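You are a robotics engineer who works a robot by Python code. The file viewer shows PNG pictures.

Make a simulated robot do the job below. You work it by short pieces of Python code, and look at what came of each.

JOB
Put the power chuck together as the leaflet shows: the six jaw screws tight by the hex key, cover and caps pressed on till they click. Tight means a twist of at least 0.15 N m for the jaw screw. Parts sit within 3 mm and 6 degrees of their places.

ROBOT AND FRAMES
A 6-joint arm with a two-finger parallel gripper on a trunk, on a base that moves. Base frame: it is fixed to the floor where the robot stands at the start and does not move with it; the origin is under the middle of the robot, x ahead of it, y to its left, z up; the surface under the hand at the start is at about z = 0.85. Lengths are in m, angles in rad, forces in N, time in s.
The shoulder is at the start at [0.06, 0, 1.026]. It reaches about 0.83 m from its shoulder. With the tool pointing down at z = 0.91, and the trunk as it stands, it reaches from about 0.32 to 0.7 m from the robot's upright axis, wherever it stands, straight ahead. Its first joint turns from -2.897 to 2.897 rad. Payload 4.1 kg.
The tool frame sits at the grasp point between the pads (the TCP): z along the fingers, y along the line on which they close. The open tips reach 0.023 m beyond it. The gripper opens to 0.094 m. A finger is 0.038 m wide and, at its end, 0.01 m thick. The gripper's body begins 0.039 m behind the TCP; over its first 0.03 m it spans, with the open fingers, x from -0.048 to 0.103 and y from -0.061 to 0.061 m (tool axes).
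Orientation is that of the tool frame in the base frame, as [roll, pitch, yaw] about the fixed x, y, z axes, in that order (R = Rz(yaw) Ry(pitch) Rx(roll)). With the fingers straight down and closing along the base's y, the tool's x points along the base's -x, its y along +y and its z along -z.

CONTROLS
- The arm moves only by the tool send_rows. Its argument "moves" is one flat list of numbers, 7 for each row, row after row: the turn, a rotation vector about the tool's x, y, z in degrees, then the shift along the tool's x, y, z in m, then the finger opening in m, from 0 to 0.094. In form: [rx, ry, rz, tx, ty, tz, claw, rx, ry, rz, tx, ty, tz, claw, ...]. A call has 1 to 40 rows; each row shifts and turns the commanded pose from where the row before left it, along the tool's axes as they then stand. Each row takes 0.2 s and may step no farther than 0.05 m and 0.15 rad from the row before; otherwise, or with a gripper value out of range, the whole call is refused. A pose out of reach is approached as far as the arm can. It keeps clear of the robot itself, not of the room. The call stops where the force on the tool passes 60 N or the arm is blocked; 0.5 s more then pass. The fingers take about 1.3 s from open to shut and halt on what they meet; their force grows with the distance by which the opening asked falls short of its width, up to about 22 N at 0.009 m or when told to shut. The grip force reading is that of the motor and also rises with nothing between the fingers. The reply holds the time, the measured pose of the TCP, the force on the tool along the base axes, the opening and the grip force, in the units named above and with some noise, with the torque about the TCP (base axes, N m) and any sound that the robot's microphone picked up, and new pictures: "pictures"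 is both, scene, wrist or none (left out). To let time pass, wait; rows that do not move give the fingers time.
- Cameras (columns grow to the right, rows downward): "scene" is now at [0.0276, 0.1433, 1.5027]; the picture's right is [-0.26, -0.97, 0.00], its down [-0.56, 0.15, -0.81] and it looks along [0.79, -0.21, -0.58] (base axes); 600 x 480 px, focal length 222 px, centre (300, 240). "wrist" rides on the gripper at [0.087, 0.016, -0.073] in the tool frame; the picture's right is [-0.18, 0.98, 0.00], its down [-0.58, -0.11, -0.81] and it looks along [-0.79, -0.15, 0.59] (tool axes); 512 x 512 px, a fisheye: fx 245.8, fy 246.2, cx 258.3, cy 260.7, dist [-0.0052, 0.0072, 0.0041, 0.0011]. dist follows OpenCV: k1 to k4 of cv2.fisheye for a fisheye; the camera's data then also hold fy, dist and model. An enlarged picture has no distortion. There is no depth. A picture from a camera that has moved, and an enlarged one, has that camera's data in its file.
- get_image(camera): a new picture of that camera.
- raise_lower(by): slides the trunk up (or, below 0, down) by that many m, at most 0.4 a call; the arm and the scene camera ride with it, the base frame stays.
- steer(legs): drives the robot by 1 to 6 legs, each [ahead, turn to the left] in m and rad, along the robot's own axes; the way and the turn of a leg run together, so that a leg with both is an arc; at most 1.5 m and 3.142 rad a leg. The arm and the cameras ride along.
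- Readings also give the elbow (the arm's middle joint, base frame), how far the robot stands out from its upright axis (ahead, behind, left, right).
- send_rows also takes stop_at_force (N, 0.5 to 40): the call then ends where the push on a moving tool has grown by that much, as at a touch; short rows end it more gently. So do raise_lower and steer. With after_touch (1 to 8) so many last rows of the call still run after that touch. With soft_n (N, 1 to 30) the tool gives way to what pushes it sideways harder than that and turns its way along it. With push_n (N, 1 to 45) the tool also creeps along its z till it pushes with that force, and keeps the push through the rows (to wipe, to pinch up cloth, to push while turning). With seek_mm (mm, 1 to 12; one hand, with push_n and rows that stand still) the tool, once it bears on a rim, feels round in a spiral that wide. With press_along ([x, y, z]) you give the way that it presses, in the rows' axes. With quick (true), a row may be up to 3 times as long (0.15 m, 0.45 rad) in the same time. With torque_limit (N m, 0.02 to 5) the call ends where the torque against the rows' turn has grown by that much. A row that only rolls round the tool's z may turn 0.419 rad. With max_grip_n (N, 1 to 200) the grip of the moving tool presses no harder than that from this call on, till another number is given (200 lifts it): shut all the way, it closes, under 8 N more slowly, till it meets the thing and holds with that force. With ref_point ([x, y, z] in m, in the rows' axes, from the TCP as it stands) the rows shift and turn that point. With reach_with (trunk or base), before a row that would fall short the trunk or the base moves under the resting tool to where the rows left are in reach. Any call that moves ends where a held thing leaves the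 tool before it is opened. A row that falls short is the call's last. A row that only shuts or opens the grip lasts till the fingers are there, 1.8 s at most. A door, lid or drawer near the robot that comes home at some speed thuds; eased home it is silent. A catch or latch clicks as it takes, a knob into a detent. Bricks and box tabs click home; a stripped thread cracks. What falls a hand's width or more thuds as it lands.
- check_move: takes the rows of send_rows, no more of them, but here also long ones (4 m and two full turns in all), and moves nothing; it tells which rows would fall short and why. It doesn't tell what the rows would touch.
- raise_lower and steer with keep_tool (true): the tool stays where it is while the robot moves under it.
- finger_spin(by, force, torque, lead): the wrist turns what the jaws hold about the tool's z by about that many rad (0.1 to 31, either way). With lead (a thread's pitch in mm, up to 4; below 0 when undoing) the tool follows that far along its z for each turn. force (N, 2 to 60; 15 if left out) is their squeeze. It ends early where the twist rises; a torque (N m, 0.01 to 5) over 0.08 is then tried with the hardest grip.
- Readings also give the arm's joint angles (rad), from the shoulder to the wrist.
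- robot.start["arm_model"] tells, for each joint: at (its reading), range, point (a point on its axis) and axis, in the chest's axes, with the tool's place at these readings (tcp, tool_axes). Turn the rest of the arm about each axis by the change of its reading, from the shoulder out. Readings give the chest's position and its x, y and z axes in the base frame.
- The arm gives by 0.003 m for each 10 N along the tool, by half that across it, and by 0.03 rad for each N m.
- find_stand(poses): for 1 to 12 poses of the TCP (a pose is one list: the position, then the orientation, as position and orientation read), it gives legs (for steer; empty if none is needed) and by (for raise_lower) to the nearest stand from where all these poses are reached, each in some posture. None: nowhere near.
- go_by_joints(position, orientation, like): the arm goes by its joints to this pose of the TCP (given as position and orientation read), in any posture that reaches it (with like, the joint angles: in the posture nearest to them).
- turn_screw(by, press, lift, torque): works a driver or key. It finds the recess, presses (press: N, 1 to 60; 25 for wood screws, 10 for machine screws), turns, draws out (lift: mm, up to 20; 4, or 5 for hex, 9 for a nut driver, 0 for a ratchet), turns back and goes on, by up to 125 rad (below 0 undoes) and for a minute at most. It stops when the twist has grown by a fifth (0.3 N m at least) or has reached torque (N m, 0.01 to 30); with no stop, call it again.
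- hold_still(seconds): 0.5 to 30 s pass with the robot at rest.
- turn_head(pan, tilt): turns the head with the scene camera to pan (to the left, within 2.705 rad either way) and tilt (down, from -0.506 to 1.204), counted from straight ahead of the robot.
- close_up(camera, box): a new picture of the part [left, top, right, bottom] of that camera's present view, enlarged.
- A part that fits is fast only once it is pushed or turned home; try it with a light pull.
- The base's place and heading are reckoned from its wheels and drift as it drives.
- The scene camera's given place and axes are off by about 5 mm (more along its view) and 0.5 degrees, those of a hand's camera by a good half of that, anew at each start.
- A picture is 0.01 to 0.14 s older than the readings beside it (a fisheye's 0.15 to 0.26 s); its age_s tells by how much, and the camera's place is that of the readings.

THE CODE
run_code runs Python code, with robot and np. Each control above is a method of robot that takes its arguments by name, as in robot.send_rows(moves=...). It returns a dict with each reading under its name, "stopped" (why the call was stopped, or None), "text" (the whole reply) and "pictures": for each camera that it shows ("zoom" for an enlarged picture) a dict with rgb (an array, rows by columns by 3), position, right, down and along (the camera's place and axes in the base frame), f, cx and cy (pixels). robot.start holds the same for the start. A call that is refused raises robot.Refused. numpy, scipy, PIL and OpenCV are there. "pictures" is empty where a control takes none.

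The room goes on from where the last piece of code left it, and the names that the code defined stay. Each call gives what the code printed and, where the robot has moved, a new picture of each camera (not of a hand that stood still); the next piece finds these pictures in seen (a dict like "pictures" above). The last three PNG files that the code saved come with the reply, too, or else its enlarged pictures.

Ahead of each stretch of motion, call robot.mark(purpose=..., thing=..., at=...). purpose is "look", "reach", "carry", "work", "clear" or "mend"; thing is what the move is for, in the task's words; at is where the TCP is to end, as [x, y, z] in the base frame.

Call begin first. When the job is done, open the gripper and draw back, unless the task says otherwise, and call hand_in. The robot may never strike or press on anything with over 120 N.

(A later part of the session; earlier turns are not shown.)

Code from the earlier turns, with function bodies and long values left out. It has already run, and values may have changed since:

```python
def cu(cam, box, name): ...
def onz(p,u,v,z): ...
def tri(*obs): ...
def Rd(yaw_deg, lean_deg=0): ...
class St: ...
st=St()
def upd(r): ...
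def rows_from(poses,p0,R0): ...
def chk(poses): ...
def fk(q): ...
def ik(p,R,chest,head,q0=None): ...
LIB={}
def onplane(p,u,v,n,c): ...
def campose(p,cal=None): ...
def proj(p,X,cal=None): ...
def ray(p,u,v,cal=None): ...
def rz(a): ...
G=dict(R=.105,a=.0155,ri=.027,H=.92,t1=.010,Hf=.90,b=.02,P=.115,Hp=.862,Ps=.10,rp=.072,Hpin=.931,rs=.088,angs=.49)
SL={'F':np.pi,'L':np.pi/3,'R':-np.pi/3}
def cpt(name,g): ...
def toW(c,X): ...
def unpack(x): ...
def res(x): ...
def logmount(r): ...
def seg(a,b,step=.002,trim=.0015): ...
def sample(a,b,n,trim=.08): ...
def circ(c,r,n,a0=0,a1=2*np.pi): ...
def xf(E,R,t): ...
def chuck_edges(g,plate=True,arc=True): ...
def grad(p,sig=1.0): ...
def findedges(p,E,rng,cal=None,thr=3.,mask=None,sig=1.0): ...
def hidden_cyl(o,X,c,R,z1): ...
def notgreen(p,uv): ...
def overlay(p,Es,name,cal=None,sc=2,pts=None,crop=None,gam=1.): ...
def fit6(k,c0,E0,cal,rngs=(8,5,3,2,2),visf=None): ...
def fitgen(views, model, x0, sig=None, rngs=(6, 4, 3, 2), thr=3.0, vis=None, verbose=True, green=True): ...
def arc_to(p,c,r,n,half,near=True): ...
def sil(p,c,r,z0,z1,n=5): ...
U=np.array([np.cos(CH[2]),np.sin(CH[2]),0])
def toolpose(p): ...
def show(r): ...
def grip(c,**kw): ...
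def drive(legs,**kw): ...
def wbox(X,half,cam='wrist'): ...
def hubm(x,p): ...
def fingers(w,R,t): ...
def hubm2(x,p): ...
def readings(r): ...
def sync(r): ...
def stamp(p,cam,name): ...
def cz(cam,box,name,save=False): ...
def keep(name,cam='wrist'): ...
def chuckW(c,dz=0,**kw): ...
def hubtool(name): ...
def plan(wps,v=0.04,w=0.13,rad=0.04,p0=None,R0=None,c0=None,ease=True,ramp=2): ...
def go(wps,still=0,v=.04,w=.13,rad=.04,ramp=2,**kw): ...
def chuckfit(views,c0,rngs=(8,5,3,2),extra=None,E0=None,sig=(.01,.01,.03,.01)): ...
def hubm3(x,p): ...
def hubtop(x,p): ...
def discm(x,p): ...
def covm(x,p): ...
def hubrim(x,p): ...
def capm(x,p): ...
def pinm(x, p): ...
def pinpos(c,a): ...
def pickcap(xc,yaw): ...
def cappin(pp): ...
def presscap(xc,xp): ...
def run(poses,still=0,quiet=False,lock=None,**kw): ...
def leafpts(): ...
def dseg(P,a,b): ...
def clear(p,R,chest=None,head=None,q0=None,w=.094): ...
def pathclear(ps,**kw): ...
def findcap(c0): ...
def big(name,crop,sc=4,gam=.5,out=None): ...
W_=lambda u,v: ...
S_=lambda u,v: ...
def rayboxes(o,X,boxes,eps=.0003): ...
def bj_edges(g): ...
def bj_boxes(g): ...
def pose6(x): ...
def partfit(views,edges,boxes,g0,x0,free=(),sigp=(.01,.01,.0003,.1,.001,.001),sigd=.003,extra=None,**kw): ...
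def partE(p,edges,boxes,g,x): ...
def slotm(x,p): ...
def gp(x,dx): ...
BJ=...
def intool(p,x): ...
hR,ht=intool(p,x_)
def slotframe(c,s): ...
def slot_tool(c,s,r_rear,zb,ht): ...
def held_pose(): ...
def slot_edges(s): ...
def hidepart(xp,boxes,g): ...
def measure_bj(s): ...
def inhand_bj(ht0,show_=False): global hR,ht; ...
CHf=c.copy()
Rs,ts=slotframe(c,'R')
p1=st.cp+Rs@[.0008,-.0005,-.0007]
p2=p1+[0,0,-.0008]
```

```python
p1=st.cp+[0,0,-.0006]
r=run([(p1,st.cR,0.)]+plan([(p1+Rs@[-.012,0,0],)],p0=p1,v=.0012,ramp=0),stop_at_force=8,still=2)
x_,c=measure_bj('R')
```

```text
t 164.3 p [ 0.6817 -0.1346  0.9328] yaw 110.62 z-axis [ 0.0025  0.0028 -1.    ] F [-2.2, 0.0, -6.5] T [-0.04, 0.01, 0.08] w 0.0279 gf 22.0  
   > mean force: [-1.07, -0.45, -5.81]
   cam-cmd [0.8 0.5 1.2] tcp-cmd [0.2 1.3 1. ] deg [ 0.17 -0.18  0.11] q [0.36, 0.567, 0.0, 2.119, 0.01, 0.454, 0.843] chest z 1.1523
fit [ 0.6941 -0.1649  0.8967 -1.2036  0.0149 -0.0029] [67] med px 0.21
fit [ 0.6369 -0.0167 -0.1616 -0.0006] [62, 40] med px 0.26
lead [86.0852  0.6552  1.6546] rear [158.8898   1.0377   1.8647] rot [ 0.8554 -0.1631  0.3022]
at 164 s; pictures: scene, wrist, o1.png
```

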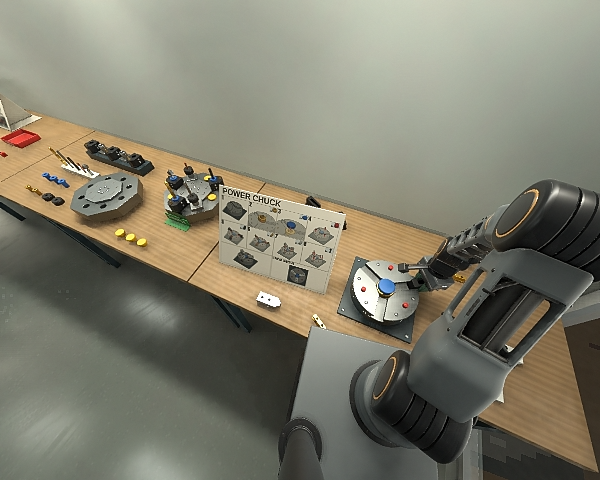

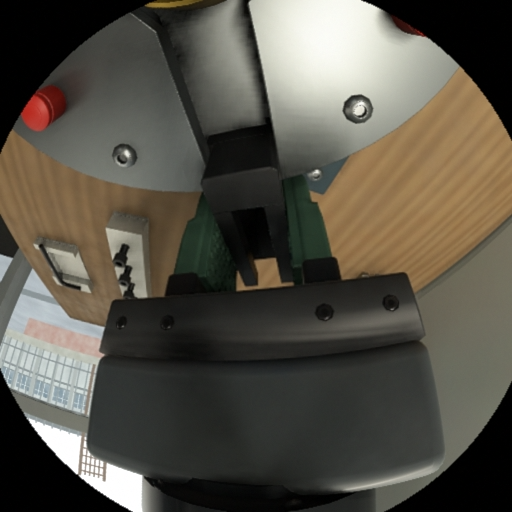

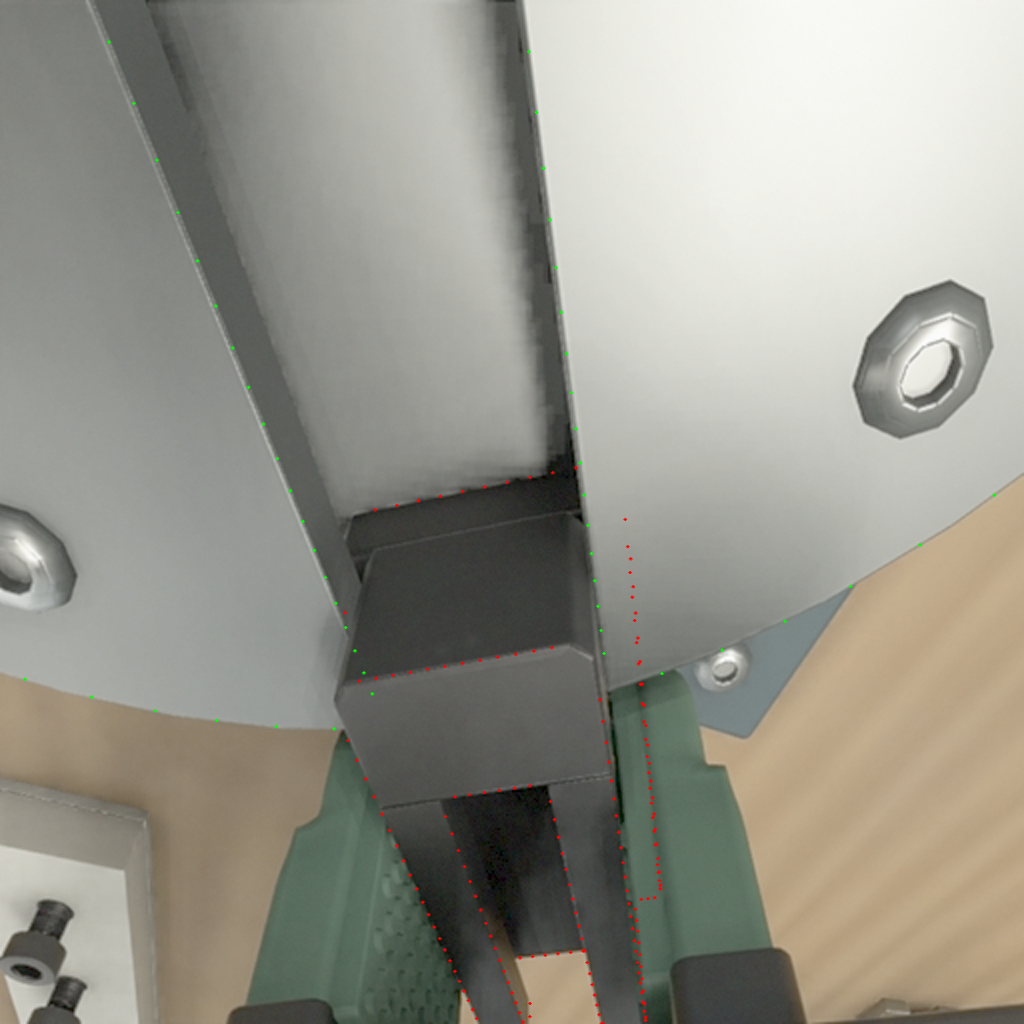

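```python
r=run(plan([(st.cp+Rs@[-.003,-.0003,0],)],v=.001,ramp=0),stop_at_force=5,quiet=True);print(r['stopped'])
r=run(plan([(st.cp+[0,0,-.0022],)],v=.0008,ramp=0),still=2)
r=grip(.037,quiet=True);r=grip(.037)
p=cz('wrist',[170,100,340,280],'w22')
x_,_=partfit(['w22'],bj_edges,bj_boxes,BJ,held_pose(),thr=1.5,rngs=(16,8,4,2),sigp=(.01,.01,.01,.1,.01,.1))
overlay(p,partE(p,bj_edges,bj_boxes,BJ,x_),'o1',gam=.5)
```

```text
None
t 166.4 p [ 0.6803 -0.1319  0.9306] yaw 110.52 z-axis [ 0.0001  0.0051 -1.    ] F [-0.5, -0.1, -0.5] T [0.03, 0.13, 0.02] w 0.0279 gf 21.8  
   > mean force: [0.13, 0.08, -0.24]
   cam-cmd [0.2 0.6 2.8] tcp-cmd [-1.7  1.9  2.4] deg [ 0.3  -0.04  0.01] q [0.356, 0.564, 0.0, 2.126, 0.014, 0.452, 0.845] chest z 1.1523
t 167.9 p [ 0.6803 -0.1319  0.9306] yaw 110.51 z-axis [-0.0003  0.0045 -1.    ] F [0.0, -0.5, -0.1] T [-0.03, -0.01, 0.03] w 0.0371 gf 0.0  
   > mean force: [0.05, -0.03, 0.0]
   cam-cmd [0.2 0.6 2.7] tcp-cmd [-1.7  2.   2.3] deg [ 0.27 -0.02 -0.01] q [0.356, 0.564, 0.0, 2.126, 0.012, 0.452, 0.846] chest z 1.1523
fit [ 0.6919 -0.1621  0.8932 -1.2196 -0.0023  0.0292] [107] med px 0.29
at 168 s; pictures: scene, wrist, o1.png
```

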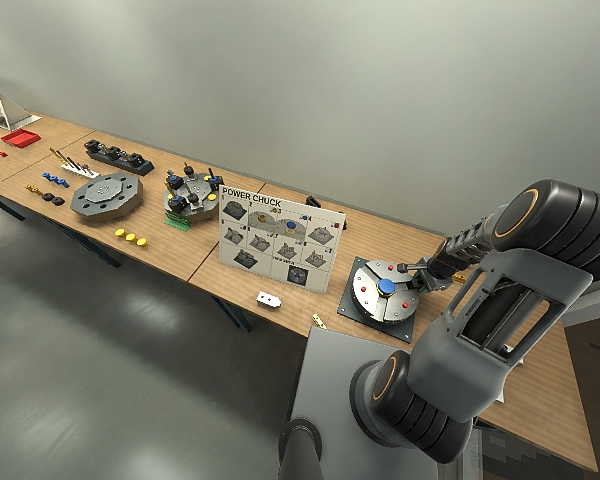

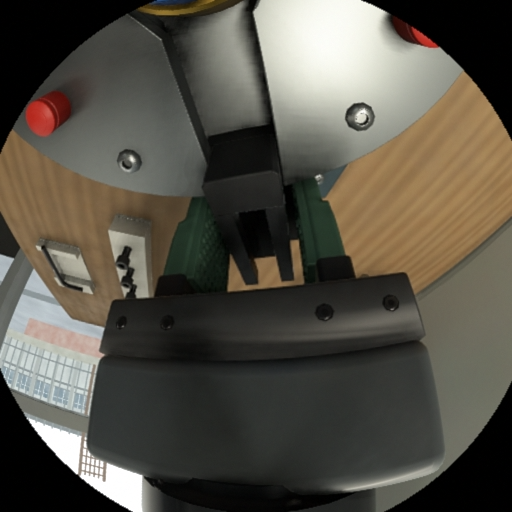

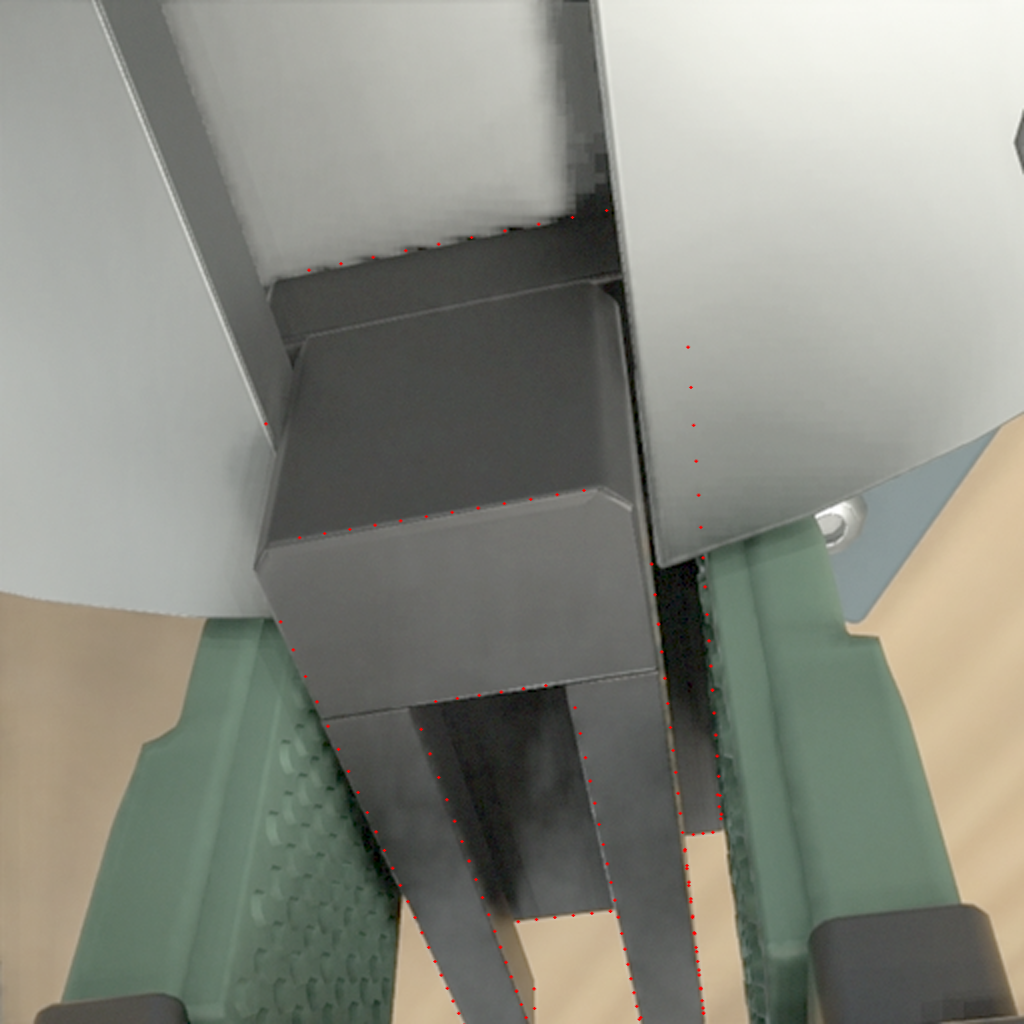

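```python
def rpos(s='R',c=None):
    R,t=slotframe(CHf if c is None else c,s);return (st.m-t)@R
def slotpt(s,r_,y,z,c=None):
    R,t=slotframe(CHf if c is None else c,s);return t+R@np.array([r_,y,0])+[0,0,z-t[2]]
sync(r);st.claw=.037
Rt=Rd(np.degrees(CHf[2]+SL['R'])+180)
robot.mark(purpose='work',thing='base jaw',at=list(slotpt('R',.123,0,.929)))
r=go([(slotpt('R',.182,0,.9335),Rt,.037)],v=.015,ramp=1,quiet=True)
r=run([(slotpt('R',.182,0,.929),Rt,.004),(slotpt('R',.182,0,.929),Rt,.004)],quiet=True);r=grip(.004,quiet=True)
r=run(plan([(slotpt('R',.118,0,.929),)],v=.004,ramp=1),stop_at_force=9)
print(rpos())
p=cz('wrist',[150,10,370,230],'w22');keep('W22');big('w22',(0,0,512,512),2,.5,'o1')
```

```text
t 175.1 p [ 0.6804 -0.129   0.929 ] yaw 111.06 z-axis [ 0.0011 -0.0048 -1.    ] F [0.7, -5.7, 0.1] T [-0.04, 0.03, 0.03] w 0.004 gf 0.2 STOP: stopped in row 17: the force on the tool changed by as much as was asked; the commanded pose now lies on the row's line, as far along as the tool got
   cam-cmd [ 0.4 -3.4 -2.1] tcp-cmd [ 1.4 -2.  -1.4] deg [-0.28 -0.06  0.23] q [0.346, 0.576, 0.0, 2.129, -0.003, 0.433, 0.86] chest z 1.1523
[ 0.1209 -0.0001  0.9273]
at 175 s; pictures: scene, wrist, o1.png
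```

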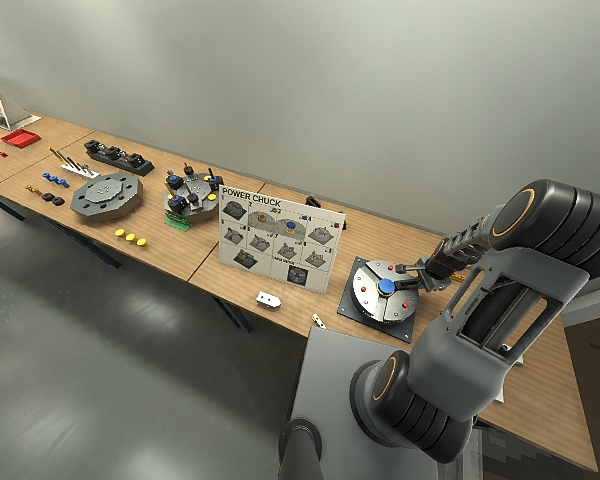

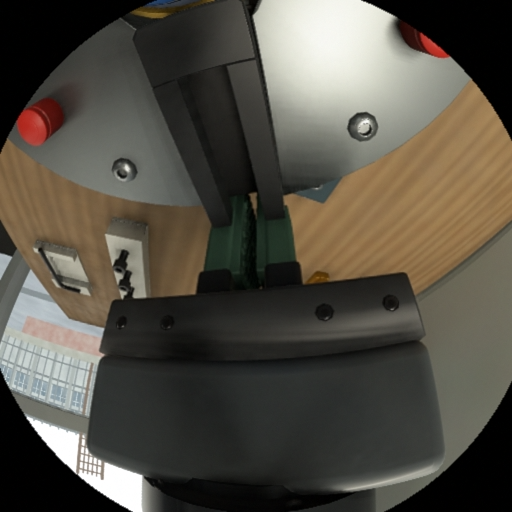

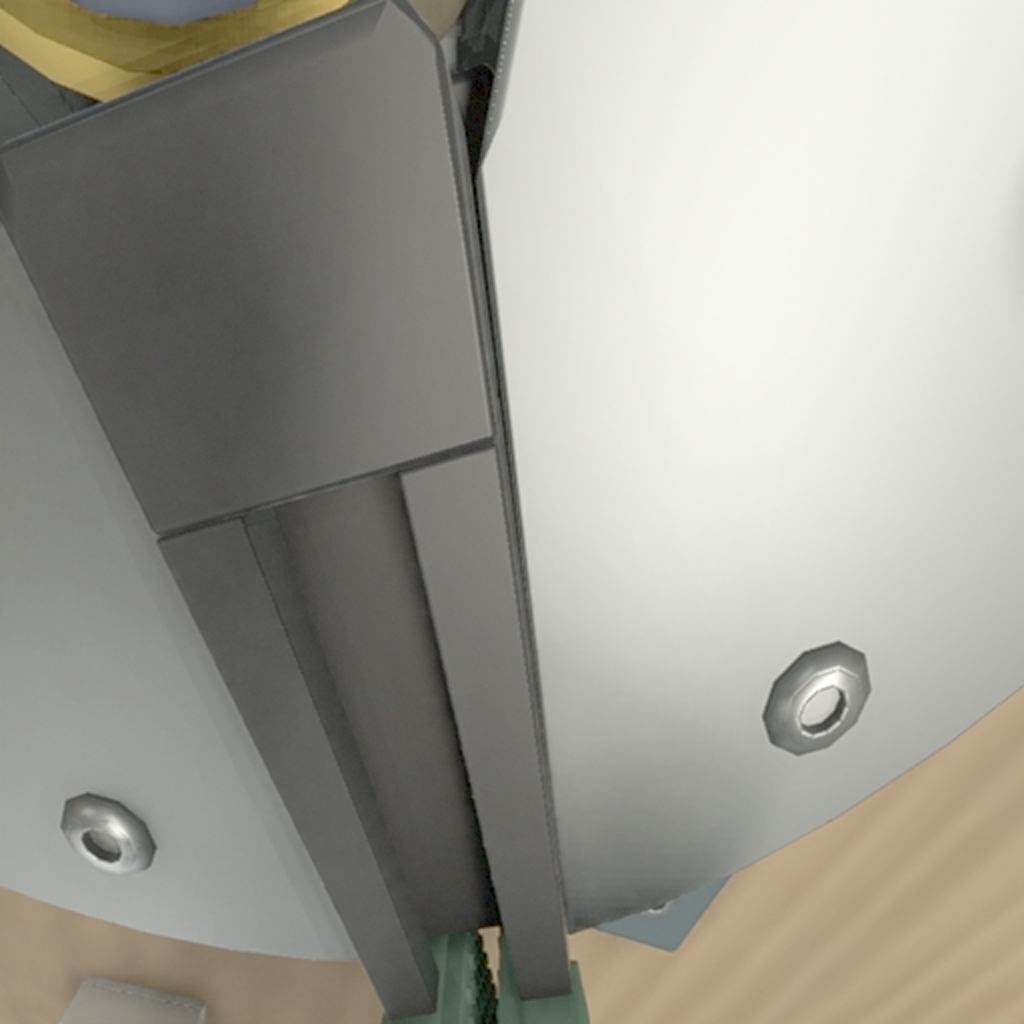

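```python
x_,_=partfit(['w22'],bj_edges,bj_boxes,BJ,np.r_[slotpt('R',.102,0,G['Hf']+.001),CHf[2]+SL['R'],0,0],thr=1.5,rngs=(16,8,4,2),sigp=(.01,.01,.002,.1,.001,.001))
c=chuckfit(['w22'],CHf,extra=hidepart(x_,bj_boxes,BJ),rngs=(12,6,3,2));R,t=slotframe(c,'R');print('rear',(x_[:3]-t)@R)
big('W15',(0,0,512,512),2,.7,'o1');big('w1chuck',(130,330,400,512),4,.5,'o2');cz('scene',[250,170,360,235],'s8',False);big('s8',(0,0,600,480),2,.6,'o3')
```

```text
fit [ 0.6734 -0.1109  0.8971 -1.1991 -0.      0.    ] [90] med px 0.18
fit [ 0.6366 -0.0144 -0.1619  0.002 ] [23] med px 0.22
rear [0.1033 0.0003 0.8951]
at 175 s; pictures: o1.png, o2.png, o3.png
```

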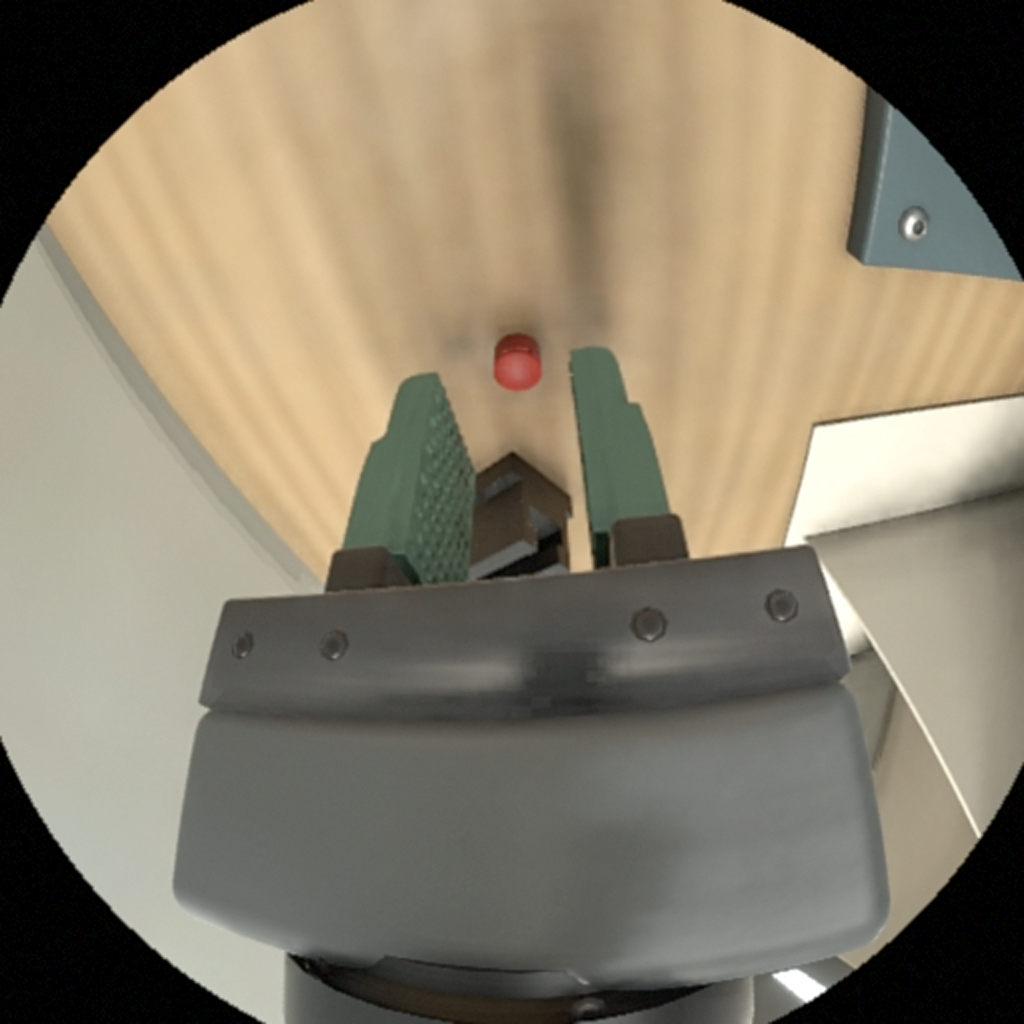

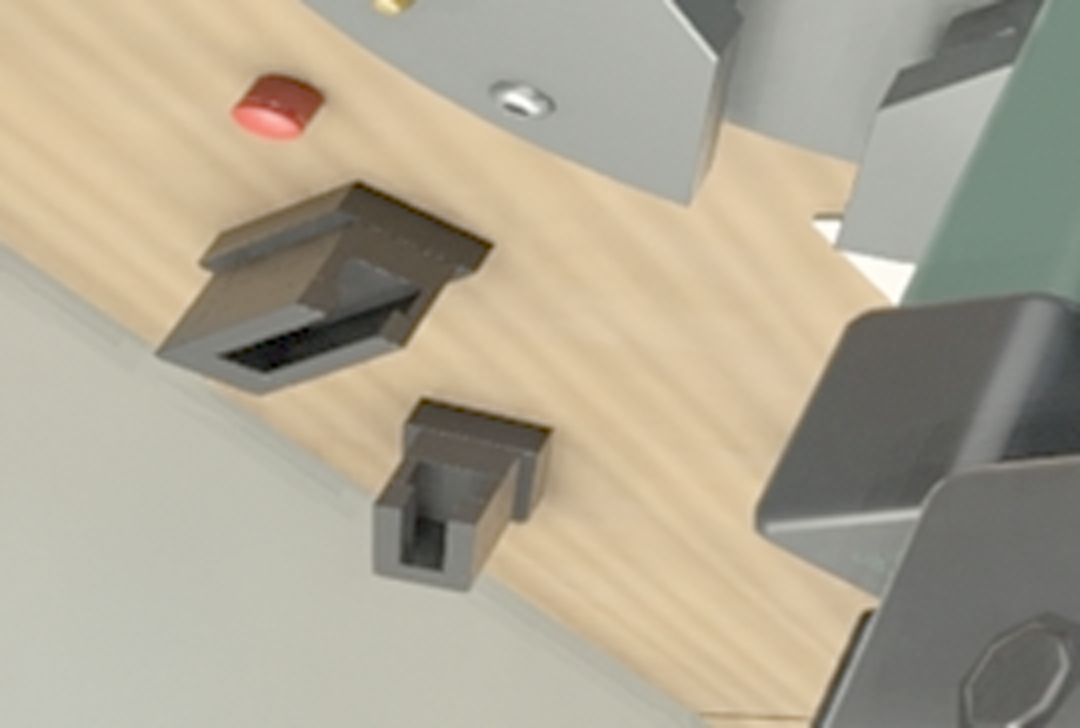

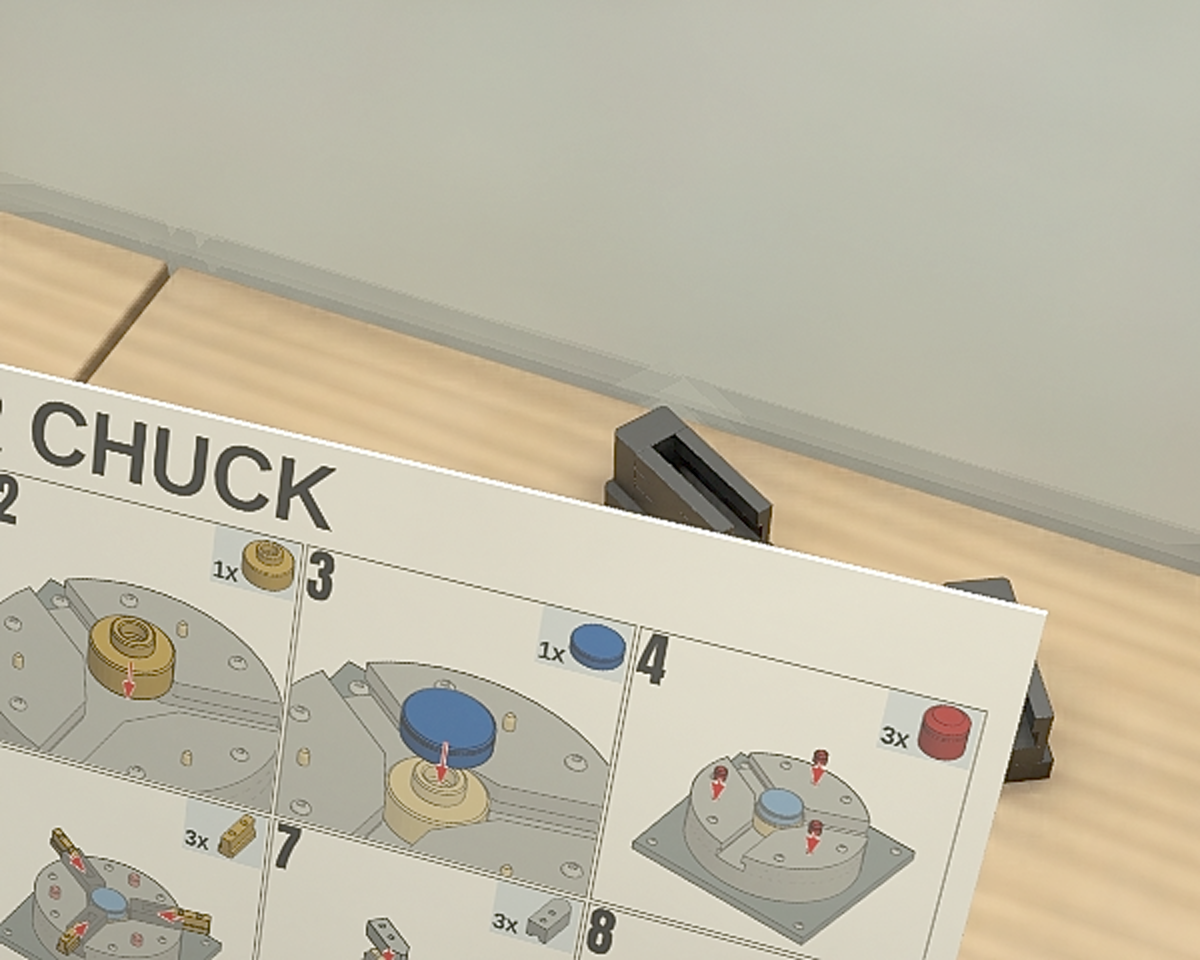

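```python
p=LIB['s8']
def from_edge(p,closed,open_,side):
    a=onz(p,*closed,.8898);b=onz(p,*open_,.8898);d=(b-a)/np.linalg.norm(b-a);n=np.array([-d[1],d[0],0]);c=b-side*n*BJ['a'];print('len',np.linalg.norm(b-a));return np.r_[c[:2],.8503,np.arctan2(d[1],d[0]),0,0]
bj3=from_edge(p,(667/2,405/2),(772/2,503/2),1);bj2=from_edge(p,(1005/2,577/2),(1053/2,712/2),1)
print(bj2,np.degrees(bj2[3]),bj3,np.degrees(bj3[3]))
overlay(p,[partE(p,bj_edges,bj_boxes,BJ,bj2),partE(p,bj_edges,bj_boxes,BJ,bj3)],'o1',gam=.6)
tn3=np.array([.88,.32])
def deckok(x,y,h):
    C=np.array([[a,b] for a in np.linspace(-.1,.18,8) for b in np.linspace(-.13,.195,10)])@rz(h)[:2,:2].T+[x,y]
    dch=np.linalg.norm(C-CHf[:2],axis=1).min()-.105
    P=leafpts();P=P[(P[:,2]>.89)&(P[:,2]<1.02)];dl=np.linalg.norm(C[:,None]-P[None,:,:2],axis=2).min()
    return round(dch,3),round(dl,3),round(float((np.array([x,y])-.1*rz(h)[:2,0])@U[:2]-.399),3)
def test(x,y,h,tg):
    o=[]
    for nm,p_,R_ in tg:
        d,k,e,q=clear(np.array(p_),R_,chest=[x+.002,y,1.153],head=h,w=.046);o.append(f'{nm}:{d:.3f}/{k}/{e:.3f}/q4={q[3]:.2f}/q7={q[6]:.2f}')
    print((x,y,round(np.degrees(h))),deckok(x,y,h),' '.join(o))
tg=[('bj2',[*gp(bj2,-.026),.887],Rd(np.degrees(bj2[3])+180)),('bj2r',[*gp(bj2,-.026),.887],Rd(np.degrees(bj2[3]))),('bj3',[*gp(bj3,-.026),.887],Rd(np.degrees(bj3[3]))),('tn3',[*tn3,.885],Rd(250))]
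for x,y,h in ((.265,0,0),(.30,0,0),(.32,0,0),(.33,.05,.3),(.36,.12,.5),(.38,.17,.6),(.39,.2,.3),(.40,.25,0),(.42,.28,.7),(.42,.25,.9)): test(x,y,h,tg)
```

```text
len 0.07048650199709766
len 0.07053979311636843
[ 0.8982  0.1527  0.8503 -2.741   0.      0.    ] -157.04915638165735 [ 0.9749  0.2742  0.8503 -2.2683  0.      0.    ] -129.96575709499908
(0.265, 0, 0) (np.float64(0.088), np.float64(0.169), -0.236) bj2:0.017/elbow/0.001/q4=0.83/q7=3.00 bj2r:0.016/elbow/0.000/q4=0.83/q7=-0.13 bj3:-0.043/fore/0.060/q4=0.22/q7=-0.46 tn3:-0.037/fore/0.000/q4=0.53/q7=-0.70
(0.3, 0, 0) (np.float64(0.053), np.float64(0.134), -0.202) bj2:0.039/fore/0.003/q4=1.11/q7=3.00 bj2r:0.038/fore/0.000/q4=1.11/q7=-0.12 bj3:-0.059/elbow/0.036/q4=0.22/q7=-0.44 tn3:-0.007/fore/0.000/q4=0.90/q7=-0.67
(0.32, 0, 0) (np.float64(0.033), np.float64(0.114), -0.182) bj2:0.049/fore/0.004/q4=1.24/q7=3.00 bj2r:0.048/fore/0.000/q4=1.24/q7=-0.11 bj3:-0.063/elbow/0.022/q4=0.22/q7=-0.42 tn3:0.003/fore/0.000/q4=1.04/q7=-0.65
(0.33, 0.05, 17) (np.float64(-0.008), np.float64(0.126), -0.171) bj2:0.053/fore/0.000/q4=1.37/q7=2.92 bj2r:0.053/fore/0.000/q4=1.37/q7=-0.22 bj3:-0.039/elbow/0.000/q4=0.43/q7=-0.51 tn3:0.017/fore/0.000/q4=1.31/q7=-0.75
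(0.36, 0.12, 29) (np.float64(0.017), np.float64(0.066), -0.142) bj2:0.066/fore/0.000/q4=1.55/q7=2.77 bj2r:0.066/fore/0.000/q4=1.55/q7=-0.37 bj3:0.037/elbow/0.000/q4=1.02/q7=-0.63 tn3:0.032/fore/0.000/q4=1.60/q7=-0.87
(0.38, 0.17, 34) (np.float64(0.064), np.float64(0.012), -0.124) bj2:0.071/fore/0.000/q4=1.62/q7=2.66 bj2r:0.071/fore/0.000/q4=1.62/q7=-0.48 bj3:0.060/elbow/0.000/q4=1.22/q7=-0.71 tn3:0.039/fore/0.000/q4=1.75/q7=-0.97
(0.39, 0.2, 17) (np.float64(0.045), np.float64(0.024), -0.136) bj2:0.077/fore/0.000/q4=1.69/q7=2.63 bj2r:0.077/fore/0.000/q4=1.69/q7=-0.52 bj3:0.075/elbow/0.000/q4=1.33/q7=-0.73 tn3:0.039/hand/0.000/q4=1.84/q7=-0.99
(0.4, 0.25, 0) (np.float64(0.043), np.float64(0.035), -0.144) bj2:0.080/fore/0.000/q4=1.73/q7=2.55 bj2r:0.080/fore/0.000/q4=1.73/q7=-0.59 bj3:0.085/elbow/0.000/q4=1.42/q7=-0.79 tn3:0.039/hand/0.000/q4=1.91/q7=-1.06
(0.42, 0.28, 40) (np.float64(0.132), np.float64(0.002), -0.095) bj2:0.078/fore/0.000/q4=1.68/q7=2.41 bj2r:0.078/fore/0.000/q4=1.68/q7=-0.73 bj3:0.089/elbow/0.000/q4=1.46/q7=-0.92 tn3:0.039/hand/0.000/q4=1.96/q7=-1.22
(0.42, 0.25, 52) (np.float64(0.101), np.float64(0.002), -0.074) bj2:0.077/fore/0.000/q4=1.67/q7=2.46 bj2r:0.077/fore/0.000/q4=1.67/q7=-0.68 bj3:0.084/elbow/0.000/q4=1.42/q7=-0.88 tn3:0.039/hand/0.000/q4=1.92/q7=-1.17
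at 175 s; pictures: o1.png
```

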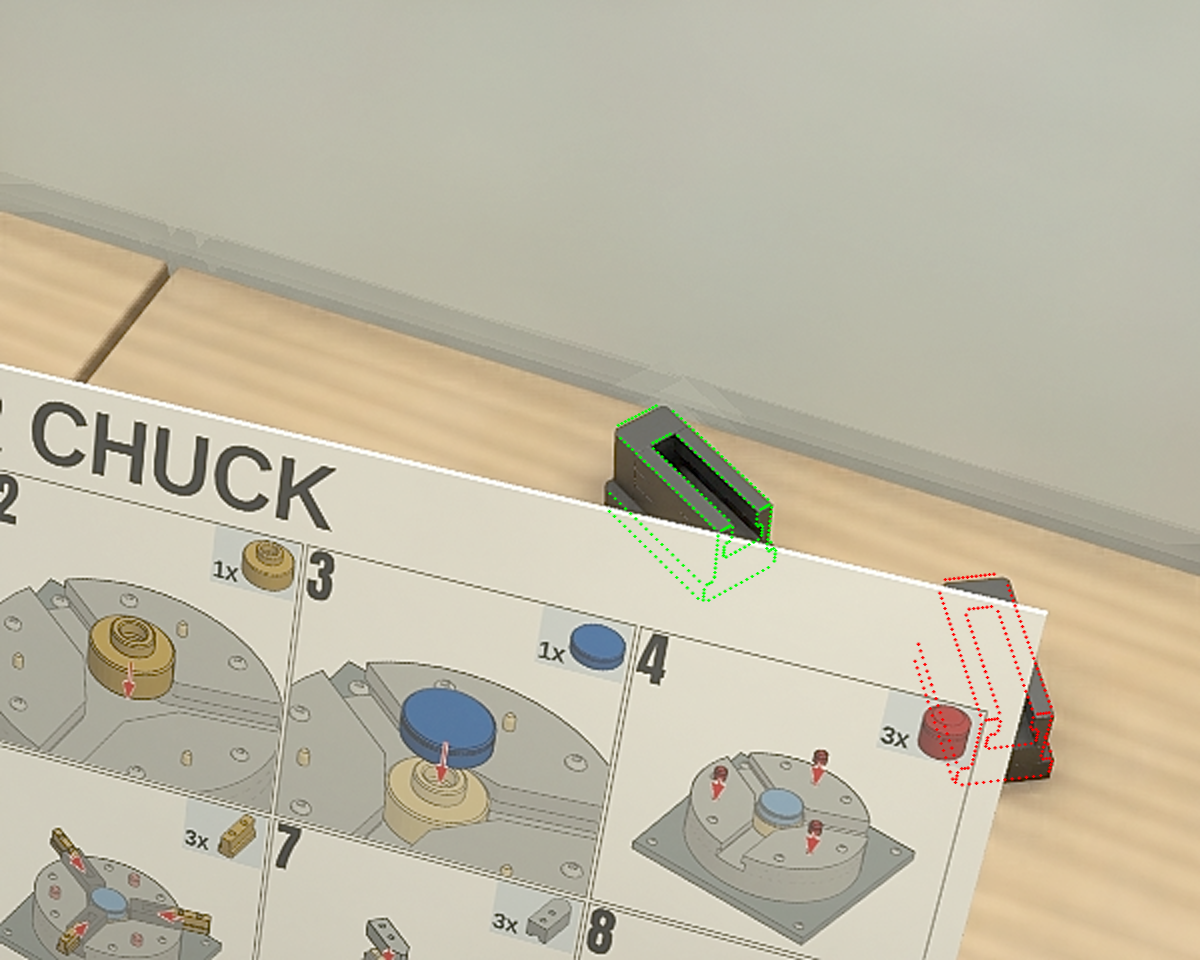

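```python
def armE():
    q=st.r['joint angles'];h=st.r['robot x, y, heading'][2];J=(rz(h)@fk(q)[2].T).T+np.array(st.r['chest position'])
    ax=rz(h-q[0])@np.array([0,1.,0]);return J,ax
J,ax=armE()
def ring(c,ax,r,n=30):
    a=np.cross(ax,[.3,.2,1]);a/=np.linalg.norm(a);b=np.cross(ax,a);t=np.linspace(0,2*np.pi,n,endpoint=False)[:,None];return c+r*(np.cos(t)*a+np.sin(t)*b)
p=cz('scene',[385,205,505,301],'hand')
box=np.vstack([sample([x0_,y0,z0],[x1,y1,z1],20,0) for z in (-.05,-.095) for (x0_,y0,z0,x1,y1,z1) in ((-.03,-.05,z,.03,-.05,z),(-.03,.05,z,.03,.05,z),(-.03,-.05,z,-.03,.05,z),(.03,-.05,z,.03,.05,z))])
overlay(p,[xf(box,st.R,st.m),ring(J[5]+.035*ax,ax,.03),ring(st.m-.107*st.R[:,2],st.R[:,2],.036),np.array([J[5],J[6],J[4]])],'o1',gam=.6)
p=LIB['W1'];print(st.r['joint angles'])
```

```text
[0.346, 0.576, 0.0, 2.129, -0.003, 0.433, 0.86]
at 175 s; pictures: o1.png
```

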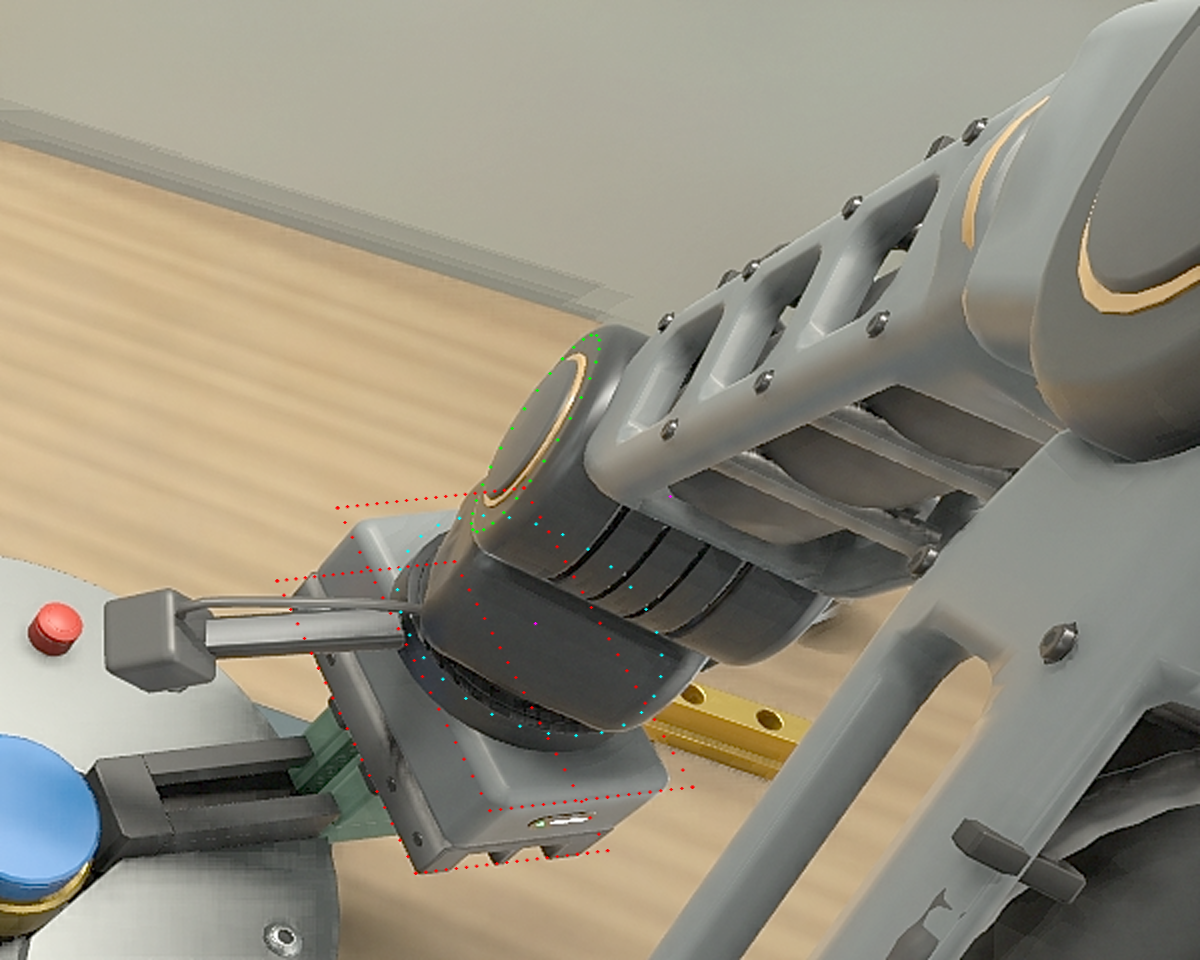

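```python
def clear(p,R,chest=None,head=None,q0=None,w=.094):
    chest=st.r['chest position'] if chest is None else chest;head=st.r['robot x, y, heading'][2] if head is None else head
    q,e,J=ik(p,R,chest,head,q0);P=leafpts();L=(P-p)@R
    def box(lo,hi): return np.linalg.norm(np.maximum(0,np.maximum(np.array(lo)-L,L-np.array(hi))),axis=1).min()
    d=dict(upper=dseg(P,J[1],J[3])-.062,elbow=dseg(P,J[3],J[4])-.058,fore=dseg(P,J[4],J[5])-.044,wrist=dseg(P,J[5],J[6])-.044,hand=min(box([-.03,-.053,-.1],[.03,.053,-.039]),box([-.05,-.025,-.1],[0,.025,-.039])),cam=box([0,-.002,-.115],[.108,.034,-.056]),fing=box([-.021,-w/2-.014,-.05],[.021,w/2+.014,.023]))
    k=min(d,key=d.get);return round(float(d[k]),3),k,round(float(e),4),q
g2=gp(bj2,-.031);y2=np.degrees(bj2[3])%360
ps=plan([(slotpt('R',.13,0,.935),None,.01),(slotpt('R',.135,0,.975),None,.02),([.86,.0,.975],Rd(180),.046),([*g2,.94],Rd(y2),.046)],rad=.03);pathclear(ps);chk(ps)
print(clear(np.array([*g2,.887]),Rd(y2),w=.044))
```

```text
min clearance (0.048, 'fore') ik err 0.0 end q [-0.27  1.2   0.    0.83  0.    1.12 -0.13]
every row is in reach
(0.018, 'fore', 0.0, array([-0.274 ,  1.3122,  0.    ,  0.7695,  0.0001,  1.0598, -0.1296]))
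at 175 s; pictures: scene, wrist
```

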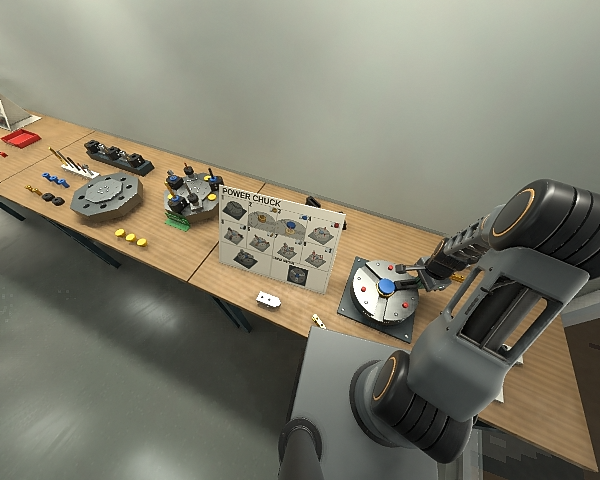

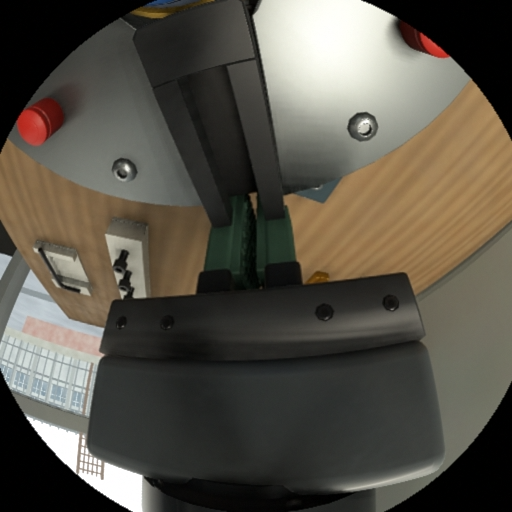

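```python
robot.mark(purpose='clear',thing='base jaw',at=list(slotpt('R',.135,0,.98)))
r=go([(slotpt('R',.131,0,.932),None,.004),(slotpt('R',.135,0,.98),None,.02)],v=.02,rad=.008,still=2)
cz('wrist',[120,20,400,260],'w23');p=cz('wrist',[190,60,340,210],'w23b')
xj=np.r_[slotpt('R',.1025,0,G['Hf']+.001),CHf[2]+SL['R'],0,0]
xj,_=partfit(['w23','w23b'],bj_edges,bj_boxes,BJ,xj,thr=1.5,rngs=(10,6,4,2),sigp=(.01,.01,.002,.1,.001,.001))
c=chuckfit(['w23','w23b'],CHf,extra=hidepart(xj,bj_boxes,BJ),rngs=(10,6,3,2));R,t=slotframe(c,'R');print('jaw rear in slot frame',(xj[:3]-t)@R,np.degrees(xj[3]-c[2]-SL['R']))
overlay(LIB['w23'],[partE(LIB['w23'],bj_edges,bj_boxes,BJ,xj),chuckW(c,c[3],plate=False)],'o1',gam=.6)
robot.mark(purpose='reach',thing='base jaw',at=[*g2,.887])
r=drive([[.035,0]])
ps=plan([([.86,.0,.975],Rd(180),.046),([*g2,.945],Rd(y2),.046)],rad=.05);pathclear(ps);print(clear(np.array([*g2,.887]),Rd(y2),w=.044))
r=run(ps,still=2);keep('W24')
p=cz('wrist',wbox([*g2,.875],75),'w24')
bj2,_=partfit(['w24'],bj_edges,bj_boxes,BJ,bj2,thr=1.5,rngs=(30,20,12,6,3,2),sigp=(.01,.01,.001,.1,.001,.001))
overlay(p,partE(p,bj_edges,bj_boxes,BJ,bj2),'o2',gam=.5)
```

```text
t 177.2 p [ 0.6855 -0.1426  0.9797] yaw 111.07 z-axis [ 0.0018 -0.0034 -1.    ] F [-0.1, -0.3, 0.5] T [0.04, 0.02, -0.01] w 0.0199 gf 0.1  
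   > mean force: [0.0, -0.02, 0.45]
   cam-cmd [ 0.2 -1.2 -0.7] tcp-cmd [-0.  -0.4 -1. ] deg [-0.19 -0.1   0.24] q [0.375, 0.452, 0.0, 2.107, -0.002, 0.579, 0.827] chest z 1.1523
fit [ 0.6737 -0.1102  0.8967 -1.1988  0.0004  0.    ] [118, 81] med px 0.23
fit [ 0.6373 -0.0155 -0.1619 -0.0003] [35, 21] med px 0.21
jaw rear in slot frame [0.1015 0.0006 0.8971] 0.5871675849521548
t 178.3 p [ 0.7207 -0.1433  0.9797] yaw 111.11 z-axis [ 0.0039 -0.0042 -1.    ] F [0.0, -0.6, 0.2] T [0.0, 0.0, 0.04] w 0.0199 gf 0.1  
[0.3015, -0.0017, -0.0] [0.3019, -0.0003, 1.1524] [-0.583, 0.007]
min clearance (0.071, 'fore') ik err 0.0 end q [-0.28  1.04  0.    1.11  0.    0.98 -0.12]
(0.041, 'fore', 0.0, array([-0.2845,  1.1627,  0.    ,  1.072 ,  0.    ,  0.9068, -0.1161]))
t 181.9 p [0.9278 0.1666 0.9477] yaw 202.80 z-axis [-0.0017 -0.0018 -1.    ] F [-0.3, 0.4, 0.1] T [-0.02, 0.01, 0.01] w 0.0457 gf 0.0  
   > mean force: [0.07, 0.34, 0.28]
   cam-cmd [0.9 2.7 3.2] tcp-cmd [2.4 2.4 4.6] deg [-0.1   0.1  -0.15] q [-0.29, 1.047, 0.0, 1.098, 0.0, 0.998, -0.108] chest z 1.1534
fit [ 0.8969  0.1522  0.8503 -2.7612 -0.0072 -0.0006] [216] med px 0.26
at 182 s; pictures: scene, wrist, o1.png, o2.png
```

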